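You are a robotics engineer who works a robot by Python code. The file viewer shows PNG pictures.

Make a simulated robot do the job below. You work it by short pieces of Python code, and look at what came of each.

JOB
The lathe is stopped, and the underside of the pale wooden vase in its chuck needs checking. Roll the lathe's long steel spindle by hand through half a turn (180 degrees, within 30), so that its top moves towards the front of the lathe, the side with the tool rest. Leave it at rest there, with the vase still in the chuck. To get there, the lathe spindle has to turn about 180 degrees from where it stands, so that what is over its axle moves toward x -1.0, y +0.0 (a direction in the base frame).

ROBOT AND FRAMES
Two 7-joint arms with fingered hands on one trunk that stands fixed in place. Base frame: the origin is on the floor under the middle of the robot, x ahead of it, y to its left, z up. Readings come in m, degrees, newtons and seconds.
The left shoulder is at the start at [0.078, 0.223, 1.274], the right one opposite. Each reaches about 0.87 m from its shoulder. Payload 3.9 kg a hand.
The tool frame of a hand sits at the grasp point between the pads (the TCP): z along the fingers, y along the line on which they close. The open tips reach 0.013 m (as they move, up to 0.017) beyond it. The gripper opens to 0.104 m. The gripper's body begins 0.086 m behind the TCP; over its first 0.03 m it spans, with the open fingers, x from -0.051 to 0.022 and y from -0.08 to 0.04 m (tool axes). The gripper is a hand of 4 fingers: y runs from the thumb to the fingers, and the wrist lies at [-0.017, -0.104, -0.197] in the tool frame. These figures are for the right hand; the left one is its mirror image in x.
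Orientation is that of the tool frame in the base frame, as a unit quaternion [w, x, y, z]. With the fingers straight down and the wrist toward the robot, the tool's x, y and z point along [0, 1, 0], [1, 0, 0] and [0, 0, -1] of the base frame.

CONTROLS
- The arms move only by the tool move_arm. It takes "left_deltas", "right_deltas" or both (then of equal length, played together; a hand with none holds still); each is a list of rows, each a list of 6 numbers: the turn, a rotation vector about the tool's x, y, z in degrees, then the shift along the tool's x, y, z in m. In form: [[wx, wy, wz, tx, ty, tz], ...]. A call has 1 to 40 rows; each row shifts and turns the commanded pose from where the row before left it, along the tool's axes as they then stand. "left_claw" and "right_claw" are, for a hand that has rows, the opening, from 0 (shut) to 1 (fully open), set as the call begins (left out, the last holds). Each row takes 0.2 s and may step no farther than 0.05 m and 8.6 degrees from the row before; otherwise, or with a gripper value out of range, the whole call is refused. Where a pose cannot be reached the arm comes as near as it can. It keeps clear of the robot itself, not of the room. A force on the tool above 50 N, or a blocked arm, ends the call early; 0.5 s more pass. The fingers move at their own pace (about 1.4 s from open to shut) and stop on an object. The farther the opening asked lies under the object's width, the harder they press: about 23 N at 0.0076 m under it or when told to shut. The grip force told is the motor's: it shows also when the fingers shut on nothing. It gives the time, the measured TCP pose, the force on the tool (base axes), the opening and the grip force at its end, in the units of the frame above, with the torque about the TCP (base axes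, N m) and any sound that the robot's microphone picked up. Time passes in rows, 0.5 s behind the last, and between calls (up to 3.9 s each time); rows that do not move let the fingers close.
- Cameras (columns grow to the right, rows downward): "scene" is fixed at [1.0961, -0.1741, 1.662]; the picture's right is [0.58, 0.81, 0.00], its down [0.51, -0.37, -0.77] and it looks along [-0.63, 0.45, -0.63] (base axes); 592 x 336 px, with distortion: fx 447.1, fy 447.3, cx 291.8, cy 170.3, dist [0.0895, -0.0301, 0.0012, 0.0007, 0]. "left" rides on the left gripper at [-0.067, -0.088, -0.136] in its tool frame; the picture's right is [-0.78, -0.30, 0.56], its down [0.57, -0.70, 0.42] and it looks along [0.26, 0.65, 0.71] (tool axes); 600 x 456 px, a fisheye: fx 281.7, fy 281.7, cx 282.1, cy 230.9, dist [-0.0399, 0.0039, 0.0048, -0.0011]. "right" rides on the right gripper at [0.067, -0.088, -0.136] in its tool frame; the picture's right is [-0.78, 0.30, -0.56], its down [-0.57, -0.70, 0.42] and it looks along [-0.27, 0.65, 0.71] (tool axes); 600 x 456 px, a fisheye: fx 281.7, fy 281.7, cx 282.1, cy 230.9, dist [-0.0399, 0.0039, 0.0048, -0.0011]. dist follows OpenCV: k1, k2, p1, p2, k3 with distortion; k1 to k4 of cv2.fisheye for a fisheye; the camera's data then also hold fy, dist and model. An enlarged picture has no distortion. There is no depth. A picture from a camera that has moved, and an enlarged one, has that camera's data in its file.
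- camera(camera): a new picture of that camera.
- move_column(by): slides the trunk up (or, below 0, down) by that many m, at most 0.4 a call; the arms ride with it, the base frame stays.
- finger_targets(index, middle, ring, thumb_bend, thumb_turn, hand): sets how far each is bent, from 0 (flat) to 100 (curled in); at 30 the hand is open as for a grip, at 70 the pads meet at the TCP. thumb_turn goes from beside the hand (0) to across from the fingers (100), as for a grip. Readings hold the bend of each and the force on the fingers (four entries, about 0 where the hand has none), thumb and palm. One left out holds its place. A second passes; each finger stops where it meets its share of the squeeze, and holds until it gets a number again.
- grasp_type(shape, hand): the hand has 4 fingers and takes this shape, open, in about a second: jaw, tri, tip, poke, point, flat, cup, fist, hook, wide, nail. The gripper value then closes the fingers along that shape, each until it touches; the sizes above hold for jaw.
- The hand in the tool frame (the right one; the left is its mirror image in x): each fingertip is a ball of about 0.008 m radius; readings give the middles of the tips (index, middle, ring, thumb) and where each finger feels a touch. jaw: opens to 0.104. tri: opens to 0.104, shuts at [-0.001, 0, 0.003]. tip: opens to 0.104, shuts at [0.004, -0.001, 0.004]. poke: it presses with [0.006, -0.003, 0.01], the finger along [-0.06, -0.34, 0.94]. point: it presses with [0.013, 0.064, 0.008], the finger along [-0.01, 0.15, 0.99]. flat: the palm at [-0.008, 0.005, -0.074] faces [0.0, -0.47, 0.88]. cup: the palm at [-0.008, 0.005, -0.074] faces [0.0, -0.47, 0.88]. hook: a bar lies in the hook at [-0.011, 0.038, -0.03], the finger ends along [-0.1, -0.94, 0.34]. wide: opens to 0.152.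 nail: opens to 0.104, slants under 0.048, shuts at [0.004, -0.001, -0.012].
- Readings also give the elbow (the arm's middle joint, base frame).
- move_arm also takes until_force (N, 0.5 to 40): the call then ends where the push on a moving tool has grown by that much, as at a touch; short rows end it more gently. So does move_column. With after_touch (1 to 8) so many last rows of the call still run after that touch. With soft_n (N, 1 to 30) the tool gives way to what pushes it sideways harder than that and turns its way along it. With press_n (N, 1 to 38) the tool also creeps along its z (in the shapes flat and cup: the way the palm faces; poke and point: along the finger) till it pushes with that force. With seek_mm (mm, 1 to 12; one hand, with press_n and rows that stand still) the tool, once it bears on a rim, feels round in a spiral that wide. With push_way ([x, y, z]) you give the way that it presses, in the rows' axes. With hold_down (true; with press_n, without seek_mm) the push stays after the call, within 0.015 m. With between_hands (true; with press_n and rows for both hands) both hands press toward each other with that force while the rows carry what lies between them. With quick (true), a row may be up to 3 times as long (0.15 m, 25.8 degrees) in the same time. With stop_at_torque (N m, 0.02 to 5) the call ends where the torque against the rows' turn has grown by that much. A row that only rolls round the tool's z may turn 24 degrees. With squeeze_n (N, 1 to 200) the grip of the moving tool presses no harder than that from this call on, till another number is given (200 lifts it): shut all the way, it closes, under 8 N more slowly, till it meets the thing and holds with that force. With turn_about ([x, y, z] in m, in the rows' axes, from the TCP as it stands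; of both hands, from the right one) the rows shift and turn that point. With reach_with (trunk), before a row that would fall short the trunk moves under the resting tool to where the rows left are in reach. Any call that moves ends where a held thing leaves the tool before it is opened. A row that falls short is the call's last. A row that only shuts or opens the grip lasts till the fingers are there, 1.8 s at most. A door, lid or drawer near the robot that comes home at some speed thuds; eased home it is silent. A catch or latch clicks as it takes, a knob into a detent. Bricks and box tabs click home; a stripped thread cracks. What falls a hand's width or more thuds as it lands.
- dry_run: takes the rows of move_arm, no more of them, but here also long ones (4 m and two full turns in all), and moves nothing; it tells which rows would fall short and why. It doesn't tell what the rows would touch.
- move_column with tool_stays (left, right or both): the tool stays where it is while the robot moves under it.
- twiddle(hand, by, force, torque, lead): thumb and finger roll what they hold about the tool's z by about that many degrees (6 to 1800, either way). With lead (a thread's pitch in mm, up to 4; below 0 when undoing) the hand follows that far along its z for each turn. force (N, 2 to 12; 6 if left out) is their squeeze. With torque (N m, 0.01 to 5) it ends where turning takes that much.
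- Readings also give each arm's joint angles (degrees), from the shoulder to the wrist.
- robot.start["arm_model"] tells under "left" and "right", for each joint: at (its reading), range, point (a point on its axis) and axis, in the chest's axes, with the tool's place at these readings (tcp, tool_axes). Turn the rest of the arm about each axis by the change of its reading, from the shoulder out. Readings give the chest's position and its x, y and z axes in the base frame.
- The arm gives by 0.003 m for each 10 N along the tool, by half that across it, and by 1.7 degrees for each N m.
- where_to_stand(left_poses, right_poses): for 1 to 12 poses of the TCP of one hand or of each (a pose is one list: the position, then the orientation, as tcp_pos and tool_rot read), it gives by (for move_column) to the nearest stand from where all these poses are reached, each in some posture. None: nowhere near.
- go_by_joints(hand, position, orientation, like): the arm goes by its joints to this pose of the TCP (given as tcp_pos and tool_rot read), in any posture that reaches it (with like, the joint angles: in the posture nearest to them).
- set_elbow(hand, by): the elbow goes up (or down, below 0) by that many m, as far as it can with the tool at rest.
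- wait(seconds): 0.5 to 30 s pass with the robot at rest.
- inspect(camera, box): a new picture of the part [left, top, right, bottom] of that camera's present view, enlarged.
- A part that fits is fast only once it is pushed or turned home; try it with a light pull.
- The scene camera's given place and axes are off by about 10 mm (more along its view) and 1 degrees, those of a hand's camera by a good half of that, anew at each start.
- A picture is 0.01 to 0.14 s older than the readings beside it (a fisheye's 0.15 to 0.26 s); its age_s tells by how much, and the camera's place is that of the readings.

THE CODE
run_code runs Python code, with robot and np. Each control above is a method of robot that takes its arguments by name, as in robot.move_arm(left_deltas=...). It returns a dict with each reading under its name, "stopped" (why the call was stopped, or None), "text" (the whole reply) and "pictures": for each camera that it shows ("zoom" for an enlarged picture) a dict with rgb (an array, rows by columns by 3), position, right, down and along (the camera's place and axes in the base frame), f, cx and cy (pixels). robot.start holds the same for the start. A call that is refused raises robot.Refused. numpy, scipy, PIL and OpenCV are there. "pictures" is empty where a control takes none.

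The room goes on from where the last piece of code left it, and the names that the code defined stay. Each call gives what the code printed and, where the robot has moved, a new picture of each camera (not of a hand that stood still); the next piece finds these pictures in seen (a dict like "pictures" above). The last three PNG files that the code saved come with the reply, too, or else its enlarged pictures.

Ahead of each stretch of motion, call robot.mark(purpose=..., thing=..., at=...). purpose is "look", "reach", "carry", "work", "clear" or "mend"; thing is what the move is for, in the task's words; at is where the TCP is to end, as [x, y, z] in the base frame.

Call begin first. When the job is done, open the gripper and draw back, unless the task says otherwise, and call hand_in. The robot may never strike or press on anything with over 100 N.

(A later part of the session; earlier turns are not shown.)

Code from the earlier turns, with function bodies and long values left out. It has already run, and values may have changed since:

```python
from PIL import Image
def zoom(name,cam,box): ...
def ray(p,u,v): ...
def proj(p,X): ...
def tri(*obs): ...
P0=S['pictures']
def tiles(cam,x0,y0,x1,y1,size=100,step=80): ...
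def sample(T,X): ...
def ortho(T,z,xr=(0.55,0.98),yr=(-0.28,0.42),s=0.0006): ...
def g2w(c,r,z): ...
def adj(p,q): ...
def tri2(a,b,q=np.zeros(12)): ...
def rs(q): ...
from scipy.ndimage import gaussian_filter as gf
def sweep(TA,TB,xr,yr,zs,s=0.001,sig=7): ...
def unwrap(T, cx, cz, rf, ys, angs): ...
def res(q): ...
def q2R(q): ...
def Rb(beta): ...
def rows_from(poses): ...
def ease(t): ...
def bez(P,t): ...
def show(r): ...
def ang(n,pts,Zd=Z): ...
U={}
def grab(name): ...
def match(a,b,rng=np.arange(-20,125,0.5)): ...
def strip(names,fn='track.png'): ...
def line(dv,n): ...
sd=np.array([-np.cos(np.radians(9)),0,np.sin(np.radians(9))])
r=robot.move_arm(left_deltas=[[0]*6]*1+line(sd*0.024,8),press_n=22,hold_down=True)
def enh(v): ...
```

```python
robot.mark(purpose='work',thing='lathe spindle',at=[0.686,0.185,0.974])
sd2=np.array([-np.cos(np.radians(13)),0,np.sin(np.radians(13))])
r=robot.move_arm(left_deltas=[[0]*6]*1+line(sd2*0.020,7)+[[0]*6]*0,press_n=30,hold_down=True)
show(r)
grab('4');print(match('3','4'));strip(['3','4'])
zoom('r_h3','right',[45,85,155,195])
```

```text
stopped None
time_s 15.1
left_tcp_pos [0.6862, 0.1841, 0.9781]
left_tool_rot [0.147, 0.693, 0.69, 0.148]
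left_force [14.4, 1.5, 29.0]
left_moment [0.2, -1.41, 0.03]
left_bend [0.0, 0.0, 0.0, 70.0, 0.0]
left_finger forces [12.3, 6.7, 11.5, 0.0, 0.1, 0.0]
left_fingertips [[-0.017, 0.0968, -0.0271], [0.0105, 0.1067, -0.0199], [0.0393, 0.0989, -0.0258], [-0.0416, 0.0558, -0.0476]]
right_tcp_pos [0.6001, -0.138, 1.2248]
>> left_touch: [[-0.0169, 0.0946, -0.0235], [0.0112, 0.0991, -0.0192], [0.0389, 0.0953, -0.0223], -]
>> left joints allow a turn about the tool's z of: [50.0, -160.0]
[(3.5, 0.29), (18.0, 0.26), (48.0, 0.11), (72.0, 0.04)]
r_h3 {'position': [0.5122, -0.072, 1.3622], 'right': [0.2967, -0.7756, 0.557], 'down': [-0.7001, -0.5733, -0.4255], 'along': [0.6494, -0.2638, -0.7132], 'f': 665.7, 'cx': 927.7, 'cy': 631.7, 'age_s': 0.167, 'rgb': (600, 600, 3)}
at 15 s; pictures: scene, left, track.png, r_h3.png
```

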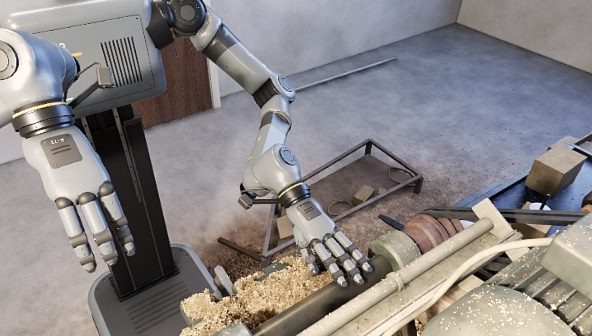

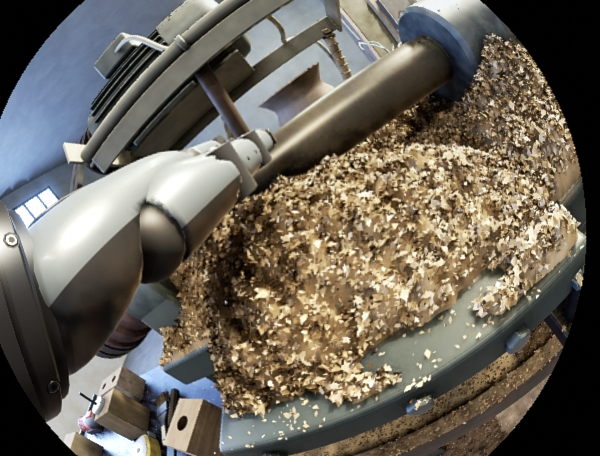

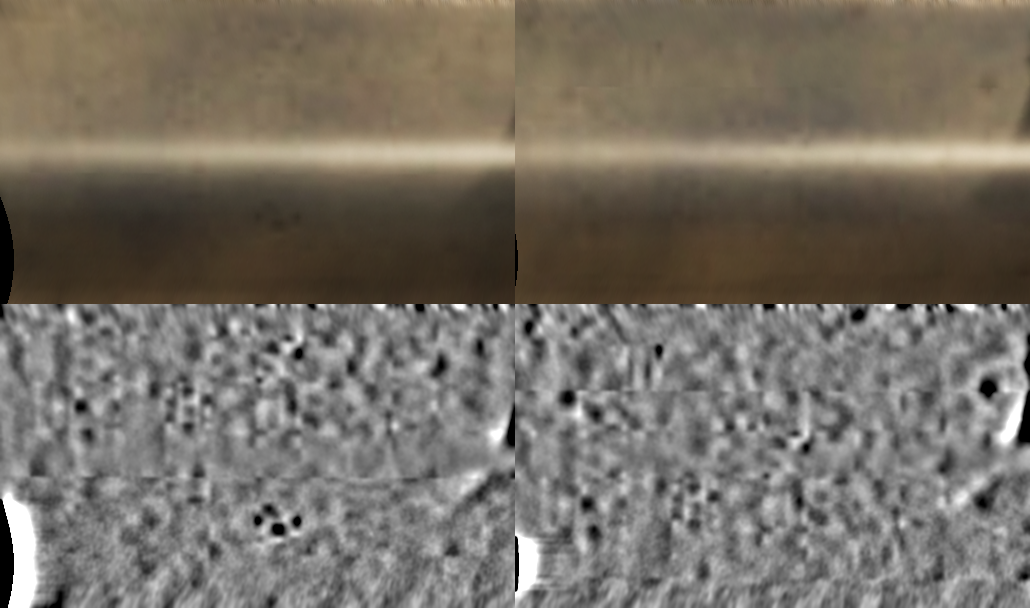

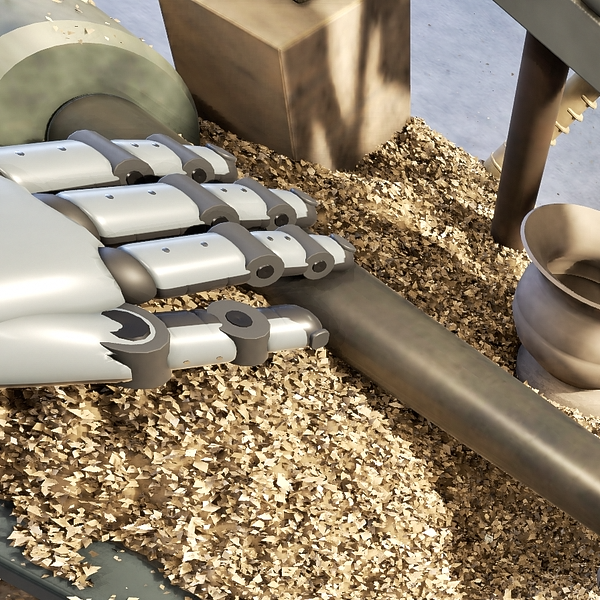

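```python
def beta_of(r):
    y=q2R(r['left_tool_rot']).apply([0,1,0]);return np.degrees(np.arctan2(y[2],y[0]))
CEN=np.array([0.761,0.185,1.012])
def cen_tool(r): return np.round(q2R(r['left_tool_rot']).inv().apply(CEN-np.array(r['left_tcp_pos'])),4)
robot.mark(purpose='work',thing='lathe spindle',at=[0.674,0.185,0.979])
r=robot.move_arm(left_deltas=line(np.array([-0.012,0,0.001]),4),press_n=30,hold_down=True)
show(r);print(beta_of(r),cen_tool(r));r5=r
grab('5')
robot.mark(purpose='reach',thing='lathe spindle',at=[0.704,0.185,1.013])
pa=np.array([0.670,0.185,0.967]);pb=np.array([0.704,0.185,1.014])
N=9
poses=[]
for i in range(N+1):
    t=ease(i/N)
    poses.append((bez([pa,pa+[0,0,0.04],pa+[0.002,0,0.062],pb],t),Rb(20-17*ease(np.clip((t-0.35)/0.65,0,1)))))
r=robot.move_arm(left_deltas=rows_from(poses))
show(r);print(beta_of(r),cen_tool(r))
grab('6');print(match('4','5'),match('4','6'),match('0','6'));strip(['4','5','6'])
zoom('r_h3','right',[45,85,155,195])
```

```text
stopped None
time_s 16.6
left_tcp_pos [0.6628, 0.1829, 0.978]
left_tool_rot [0.156, 0.692, 0.687, 0.157]
left_force [-10.4, 1.3, 21.9]
left_moment [0.14, -2.41, 0.15]
left_bend [10.0, 0.0, 8.0, 70.0, 0.0]
left_finger forces [7.8, 10.5, 7.1, 0.0, 0.0, 0.0]
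left_fingertips [[-0.0148, 0.0864, -0.014], [0.0112, 0.1059, -0.0183], [0.0381, 0.0886, -0.0149], [-0.0416, 0.0558, -0.0476]]
right_tcp_pos [0.5957, -0.1384, 1.2275]
>> left_touch: [[-0.0122, 0.0936, -0.0125], [0.0107, 0.1041, -0.0141], [0.0397, 0.0943, -0.0123], -]
>> left joints allow a turn about the tool's z of: [50.0, -160.0]
25.576243688004407 [0.0028 0.1032 0.0117]
stopped None
time_s 18.8
left_tcp_pos [0.7026, 0.1848, 1.0032]
left_tool_rot [0.02, 0.707, 0.706, 0.018]
left_force [-0.6, 0.3, -0.4]
left_moment [0.01, 0.0, -0.05]
left_bend [1.0, 0.0, 0.0, 70.0, 0.0]
left_finger forces [0.0, 0.0, 0.1, 0.0, 0.0, 0.0]
left_fingertips [[-0.0159, 0.0945, -0.0241], [0.0107, 0.1063, -0.0184], [0.0391, 0.0969, -0.0234], [-0.0416, 0.0558, -0.0476]]
right_tcp_pos [0.6025, -0.1386, 1.2244]
>> left joints allow a turn about the tool's z of: [90.0, -100.0]
3.081093581238018 [ 0.0003  0.0588 -0.0056]
[(67.0, 0.64), (3.0, 0.13), (88.5, 0.07), (40.5, 0.05)] [(-3.0, 0.32), (69.5, 0.28), (51.0, 0.06), (35.5, 0.03)] [(8.5, 0.78), (112.0, 0.0), (66.0, -0.02), (74.0, -0.02)]
r_h3 {'position': [0.5145, -0.0705, 1.3618], 'right': [0.2946, -0.7755, 0.5585], 'down': [-0.7016, -0.5723, -0.4247], 'along': [0.6489, -0.2667, -0.7126], 'f': 665.7, 'cx': 927.7, 'cy': 631.7, 'age_s': 0.177, 'rgb': (600, 600, 3)}
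at 19 s; pictures: scene, left, track.png, r_h3.png
```

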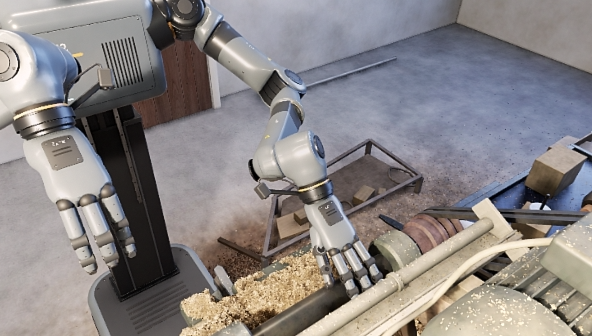

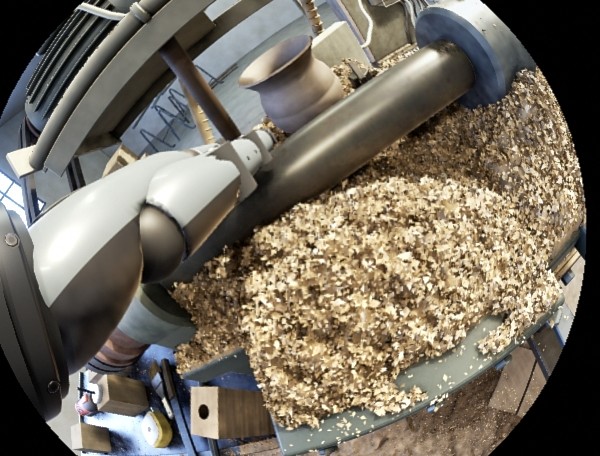

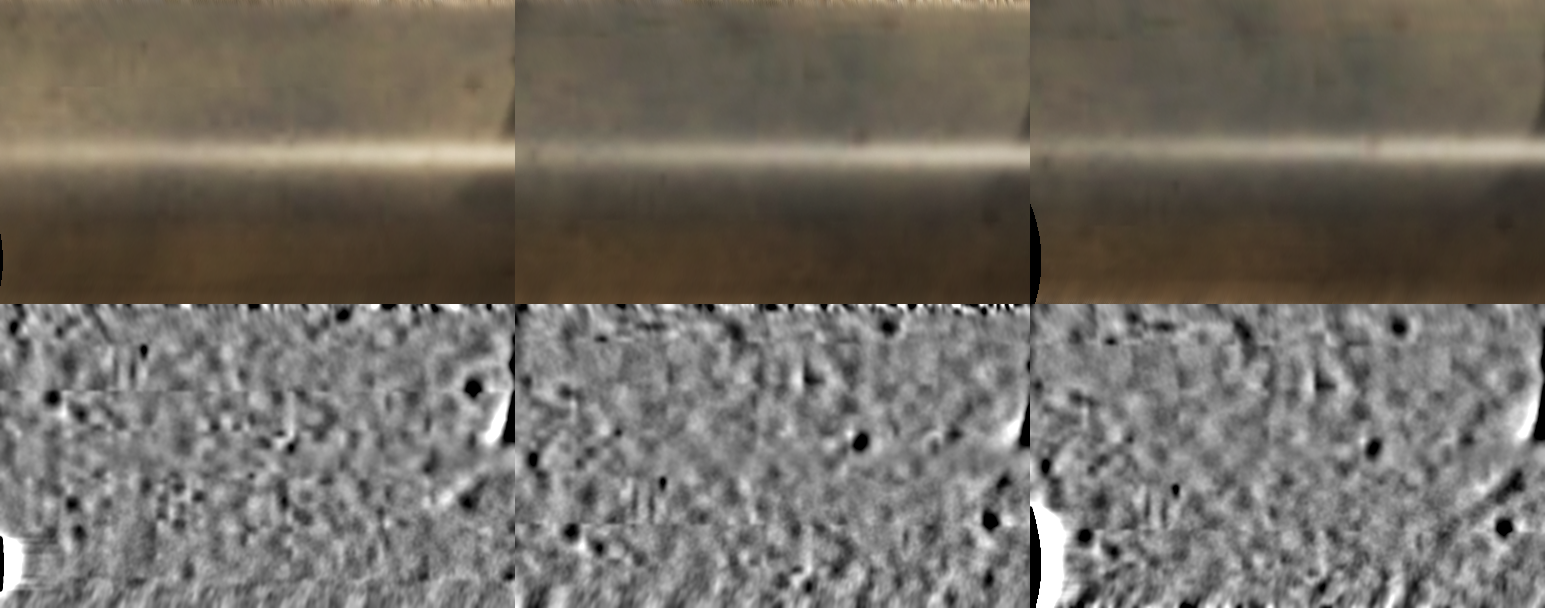

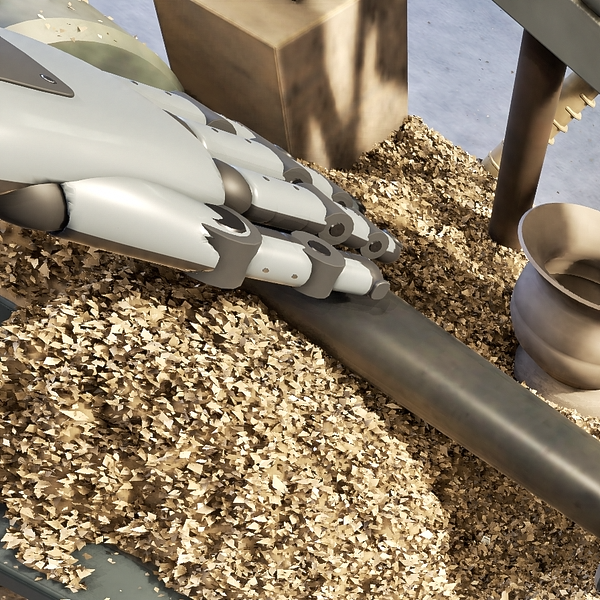

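```python
robot.mark(purpose='reach',thing='lathe spindle',at=[0.697,0.185,0.995])
r=robot.move_arm(left_deltas=[[0,0,0,0,0.0020,-0.0]]*0+[[0,0,0,0,-0.0030,0.0035]]*2+[[0,0,0,0,-0.0012,0.0015]])
show(r);print(beta_of(r),cen_tool(r))
N=10;poses=[]
for i in range(N+1):
    t=ease(i/N);R=Rb(3+18*t)
    c=np.array([0,0.079,-0.040])+t*0.019*np.array([0,0.65,0.76])
    poses.append((CEN-R.apply(c),R))
robot.mark(purpose='work',thing='lathe spindle',at=[0.687,0.185,0.978])
r=robot.move_arm(left_deltas=[[0]*6]*4+rows_from(poses),press_n=30,hold_down=True)
show(r);print(beta_of(r),cen_tool(r))
for n in U: U[n]['g'][:,:45]=0;U[n]['g'][:,-35:]=0
grab('7');U['7']['g'][:,:45]=0;U['7']['g'][:,-35:]=0
print(match('6','7'));strip(['0','6','7'])
zoom('r_h3','right',[45,85,155,195])
```

```text
stopped None
time_s 19.8
left_tcp_pos [0.6958, 0.1838, 0.9959]
left_tool_rot [0.023, 0.706, 0.707, 0.02]
left_force [2.3, 0.1, 3.5]
left_moment [0.0, -0.12, -0.01]
left_bend [0.0, 0.0, 0.0, 70.0, 0.0]
left_finger forces [2.2, 0.2, 1.0, 0.1, 0.1, 0.0]
left_fingertips [[-0.0165, 0.0957, -0.0253], [0.0107, 0.1063, -0.0184], [0.0388, 0.0981, -0.0251], [-0.0416, 0.0558, -0.0476]]
right_tcp_pos [0.6025, -0.1387, 1.2242]
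>> left_touch: [[-0.016, 0.0801, -0.0318], -, [0.0379, 0.0796, -0.0318], -]
>> left joints allow a turn about the tool's z of: [100.0, -110.0]
3.48595504324938 [ 0.001   0.0661 -0.0121]
stopped None
time_s 23.1
left_tcp_pos [0.6916, 0.185, 0.9782]
left_tool_rot [0.148, 0.692, 0.691, 0.148]
left_force [16.2, 1.8, 25.1]
left_moment [-0.01, -0.94, 0.08]
left_bend [0.0, 0.0, 0.0, 33.0, 0.0]
left_finger forces [12.8, 8.9, 7.3, 0.0, 0.0, 0.0]
left_fingertips [[-0.0168, 0.0971, -0.0255], [0.0104, 0.1072, -0.0211], [0.0387, 0.0968, -0.0252], [-0.0416, 0.0558, -0.0476]]
right_tcp_pos [0.6032, -0.1394, 1.2244]
>> left_touch: [[-0.0172, 0.0921, -0.0219], [0.0108, 0.0901, -0.0253], [0.0391, 0.0938, -0.022], -]
>> left joints allow a turn about the tool's z of: [50.0, -160.0]
24.16123166645258 [ 0.0001  0.0772 -0.0024]
[(54.5, 0.73), (94.5, 0.07), (3.0, 0.04), (35.5, 0.04)]
r_h3 {'position': [0.5132, -0.0722, 1.3613], 'right': [0.2952, -0.7761, 0.5572], 'down': [-0.7019, -0.5719, -0.4247], 'along': [0.6483, -0.2656, -0.7136], 'f': 665.7, 'cx': 927.7, 'cy': 631.7, 'age_s': 0.169, 'rgb': (600, 600, 3)}
at 23 s; pictures: scene, left, track.png, r_h3.png
```

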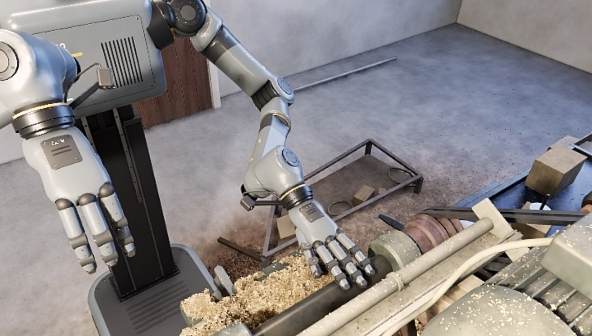

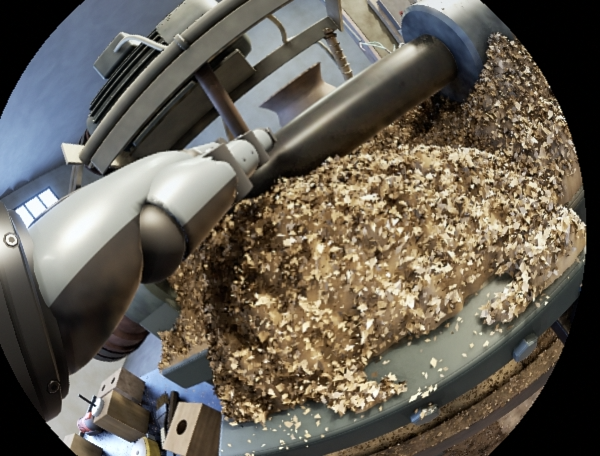

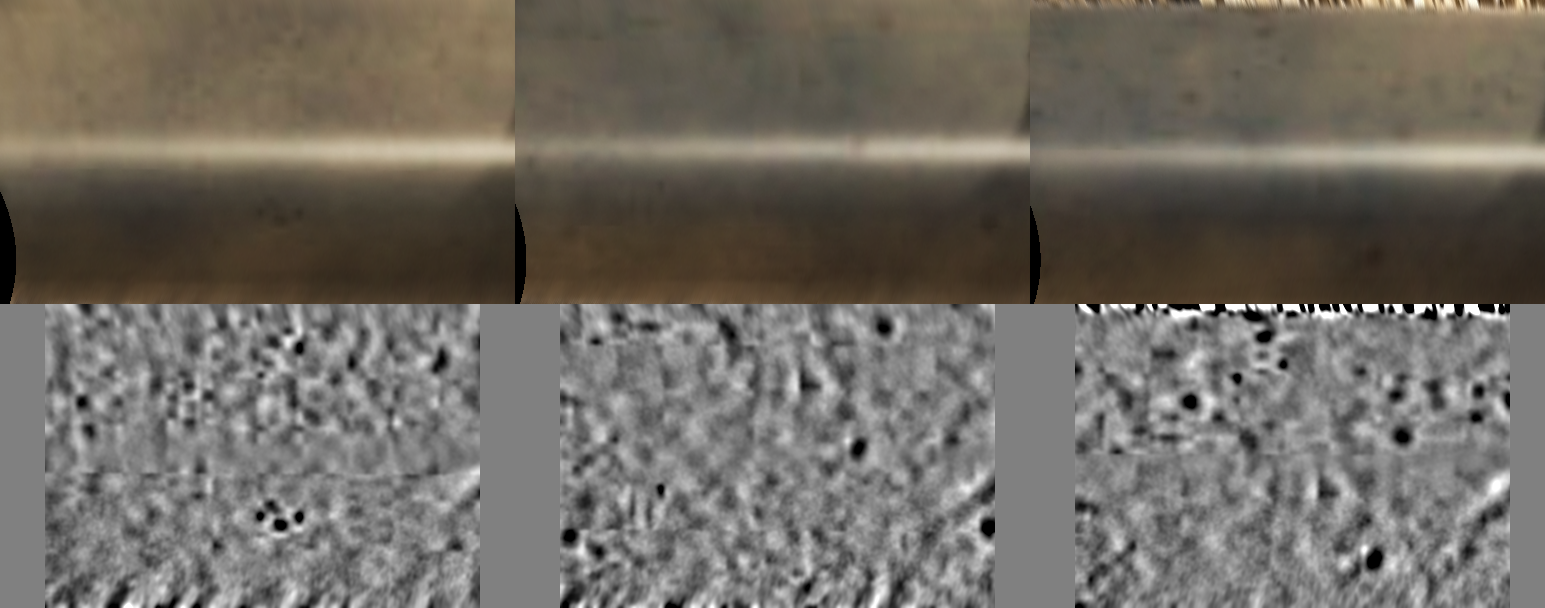

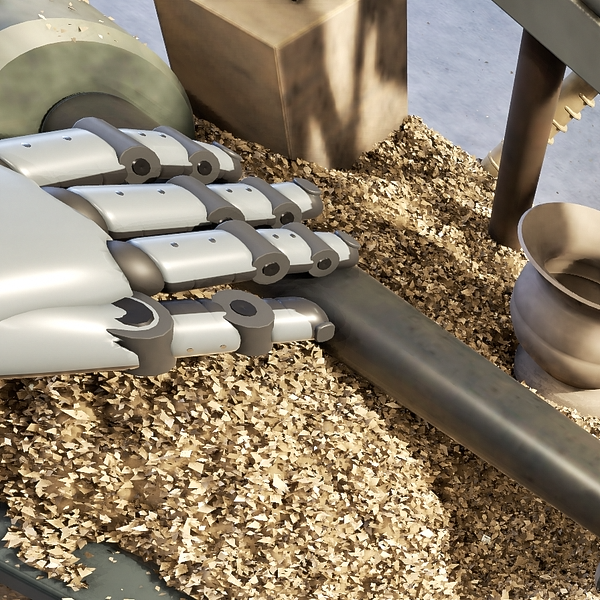

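```python
robot.mark(purpose='work',thing='lathe spindle',at=[0.688,0.185,0.979])
r=robot.move_arm(left_deltas=[[0,0,0,0,-0.002*0.75,-0.002*0.66]]*2,press_n=30,hold_down=True)
show(r);print(beta_of(r),cen_tool(r))
grab('8');U['8']['g'][:,:45]=0;U['8']['g'][:,-35:]=0;print(match('7','8'))
robot.mark(purpose='clear',thing='lathe spindle',at=[0.55,0.25,1.14])
pa=np.array([0.683,0.185,0.958]);pb=np.array([0.55,0.25,1.14])
up=[pa+np.array([0.15,0,1])*h for h in (0,0.006,0.014,0.024,0.036,0.050)]
N=10
rest=[bez([up[-1],up[-1]+[0.002,0,0.05],[0.62,0.22,1.12],pb],1-(1-i/N)**1.4) for i in range(1,N+1)]
poses=[(p,Rb(21)) for p in up+rest]
rows=rows_from(poses);print(np.round([np.linalg.norm(x[3:]) for x in rows],3))
r=robot.move_arm(left_deltas=rows)
show(r)
grab('9');U['9']['g'][:,:45]=0;U['9']['g'][:,-35:]=0;print(match('6','9'));strip(['0','6','9'])
Image.fromarray(np.hstack([U['0']['v']['rgb'],U['9']['v']['rgb']])).save('vases.png')
```

```text
stopped None
time_s 24.0
left_tcp_pos [0.6852, 0.1836, 0.9793]
left_tool_rot [0.152, 0.691, 0.69, 0.152]
left_force [11.6, 2.0, 26.4]
left_moment [0.1, -1.36, 0.14]
left_bend [0.0, 1.0, 0.0, 33.0, 0.0]
left_finger forces [13.6, 3.3, 10.5, 0.0, 0.1, 0.1]
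left_fingertips [[-0.0171, 0.0964, -0.026], [0.0107, 0.1042, -0.0201], [0.0388, 0.098, -0.026], [-0.0416, 0.0558, -0.0476]]
right_tcp_pos [0.6004, -0.1387, 1.2254]
>> left_touch: [[-0.0164, 0.0942, -0.0223], [0.0106, 0.1001, -0.0157], [0.0392, 0.0953, -0.0204], -]
>> left joints allow a turn about the tool's z of: [50.0, -160.0]
24.829095074562268 [0.0015 0.0825 0.0022]
[(16.5, 0.54), (108.0, 0.15), (57.5, 0.05), (69.0, 0.04)]
[0.006 0.008 0.01  0.012 0.014 0.021 0.023 0.025 0.026 0.026 0.025 0.023
 0.02  0.016 0.009]
stopped None
time_s 27.5
left_tcp_pos [0.5485, 0.2485, 1.1387]
left_tool_rot [0.131, 0.696, 0.695, 0.129]
left_force [-0.2, -0.1, -0.2]
left_moment [-0.01, -0.02, 0.03]
left_bend [0.0, 0.0, 0.0, 33.0, 0.0]
left_finger forces [0.0, 0.1, 0.0, 0.1, 0.1, 0.1]
left_fingertips [[-0.0169, 0.0961, -0.0256], [0.0115, 0.1053, -0.0189], [0.0393, 0.0971, -0.0236], [-0.0416, 0.0558, -0.0476]]
right_tcp_pos [0.6016, -0.1372, 1.2238]
>> left joints allow a turn about the tool's z of: [240.0, -50.0]
[(67.0, 0.83), (106.0, 0.12), (0.0, 0.06), (112.0, 0.0)]
at 28 s; pictures: scene, left, track.png, vases.png
```

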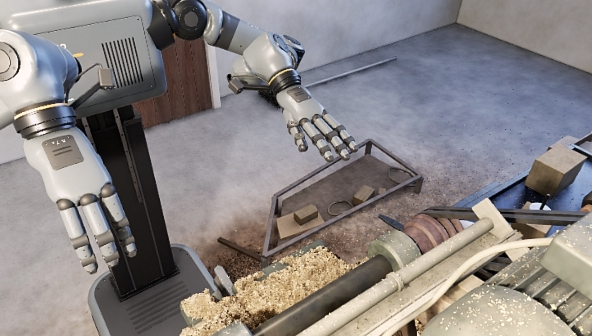

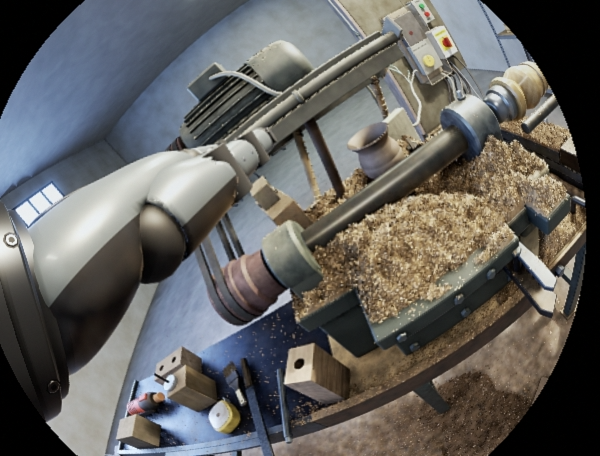

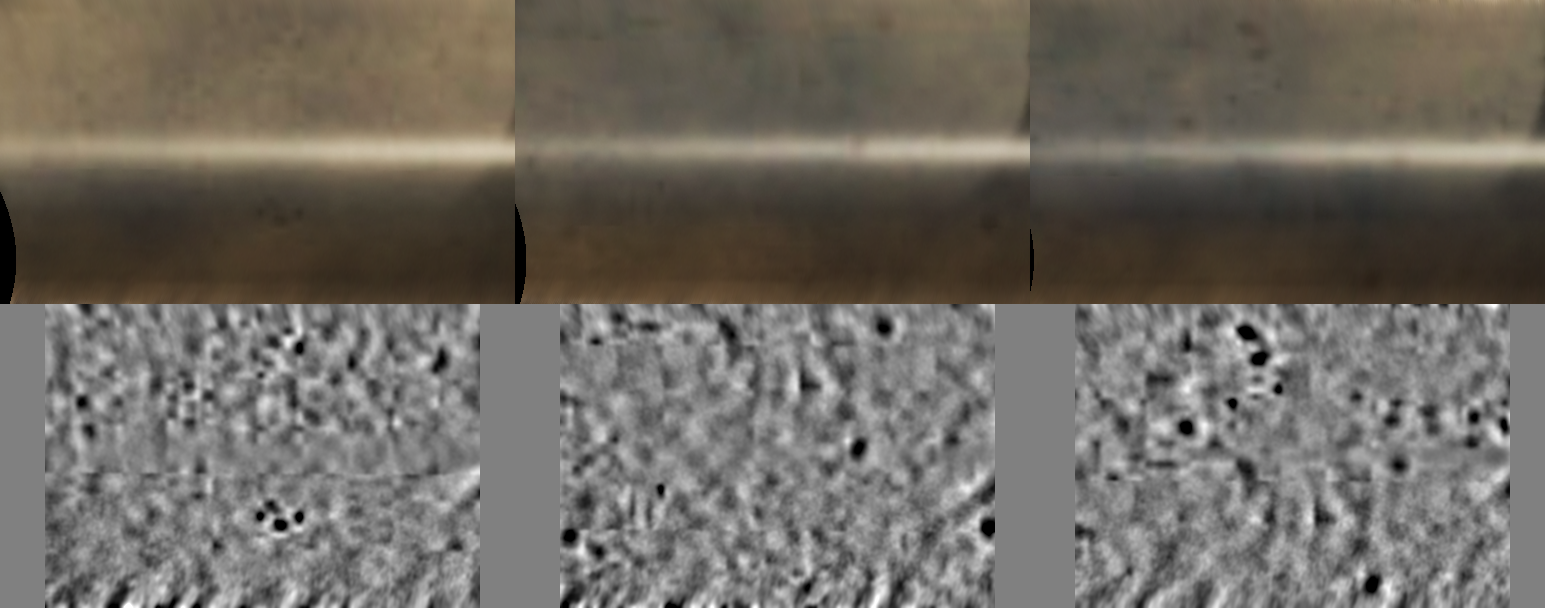

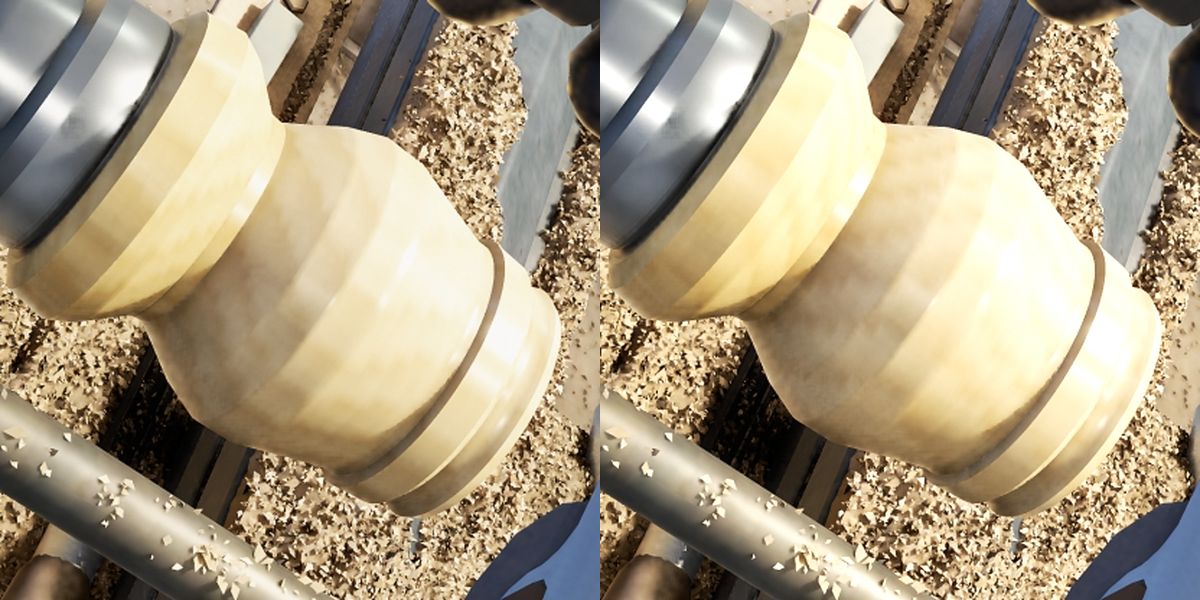

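```python
r=robot.wait(seconds=1.0)
grab('10');U['10']['g'][:,:45]=0;U['10']['g'][:,-35:]=0;print(match('9','10'))
pr=robot.camera(camera='right')['pictures']['right']
Image.fromarray(np.hstack([P0['right']['rgb'],pr['rgb']])).save('cmp.png')
```

```text
[(0.5, 0.87), (95.5, 0.09), (42.5, 0.08), (111.5, 0.07)]
at 28 s; pictures: scene, cmp.png
```

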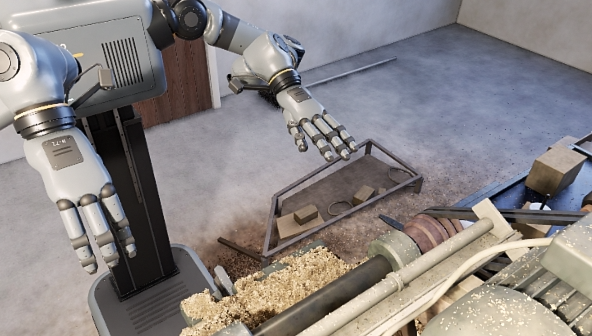

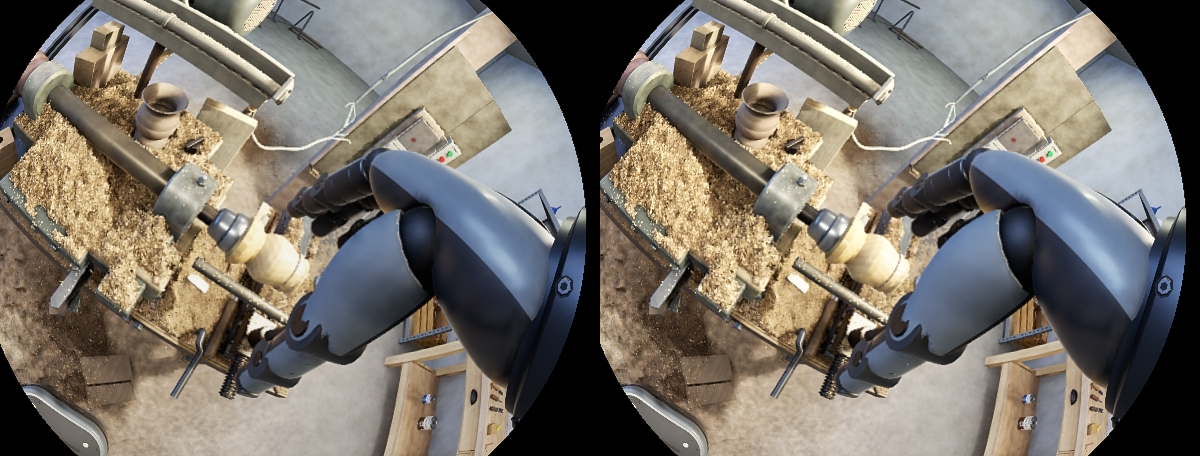

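Request:
hand_in()

```text
Handed in.
```

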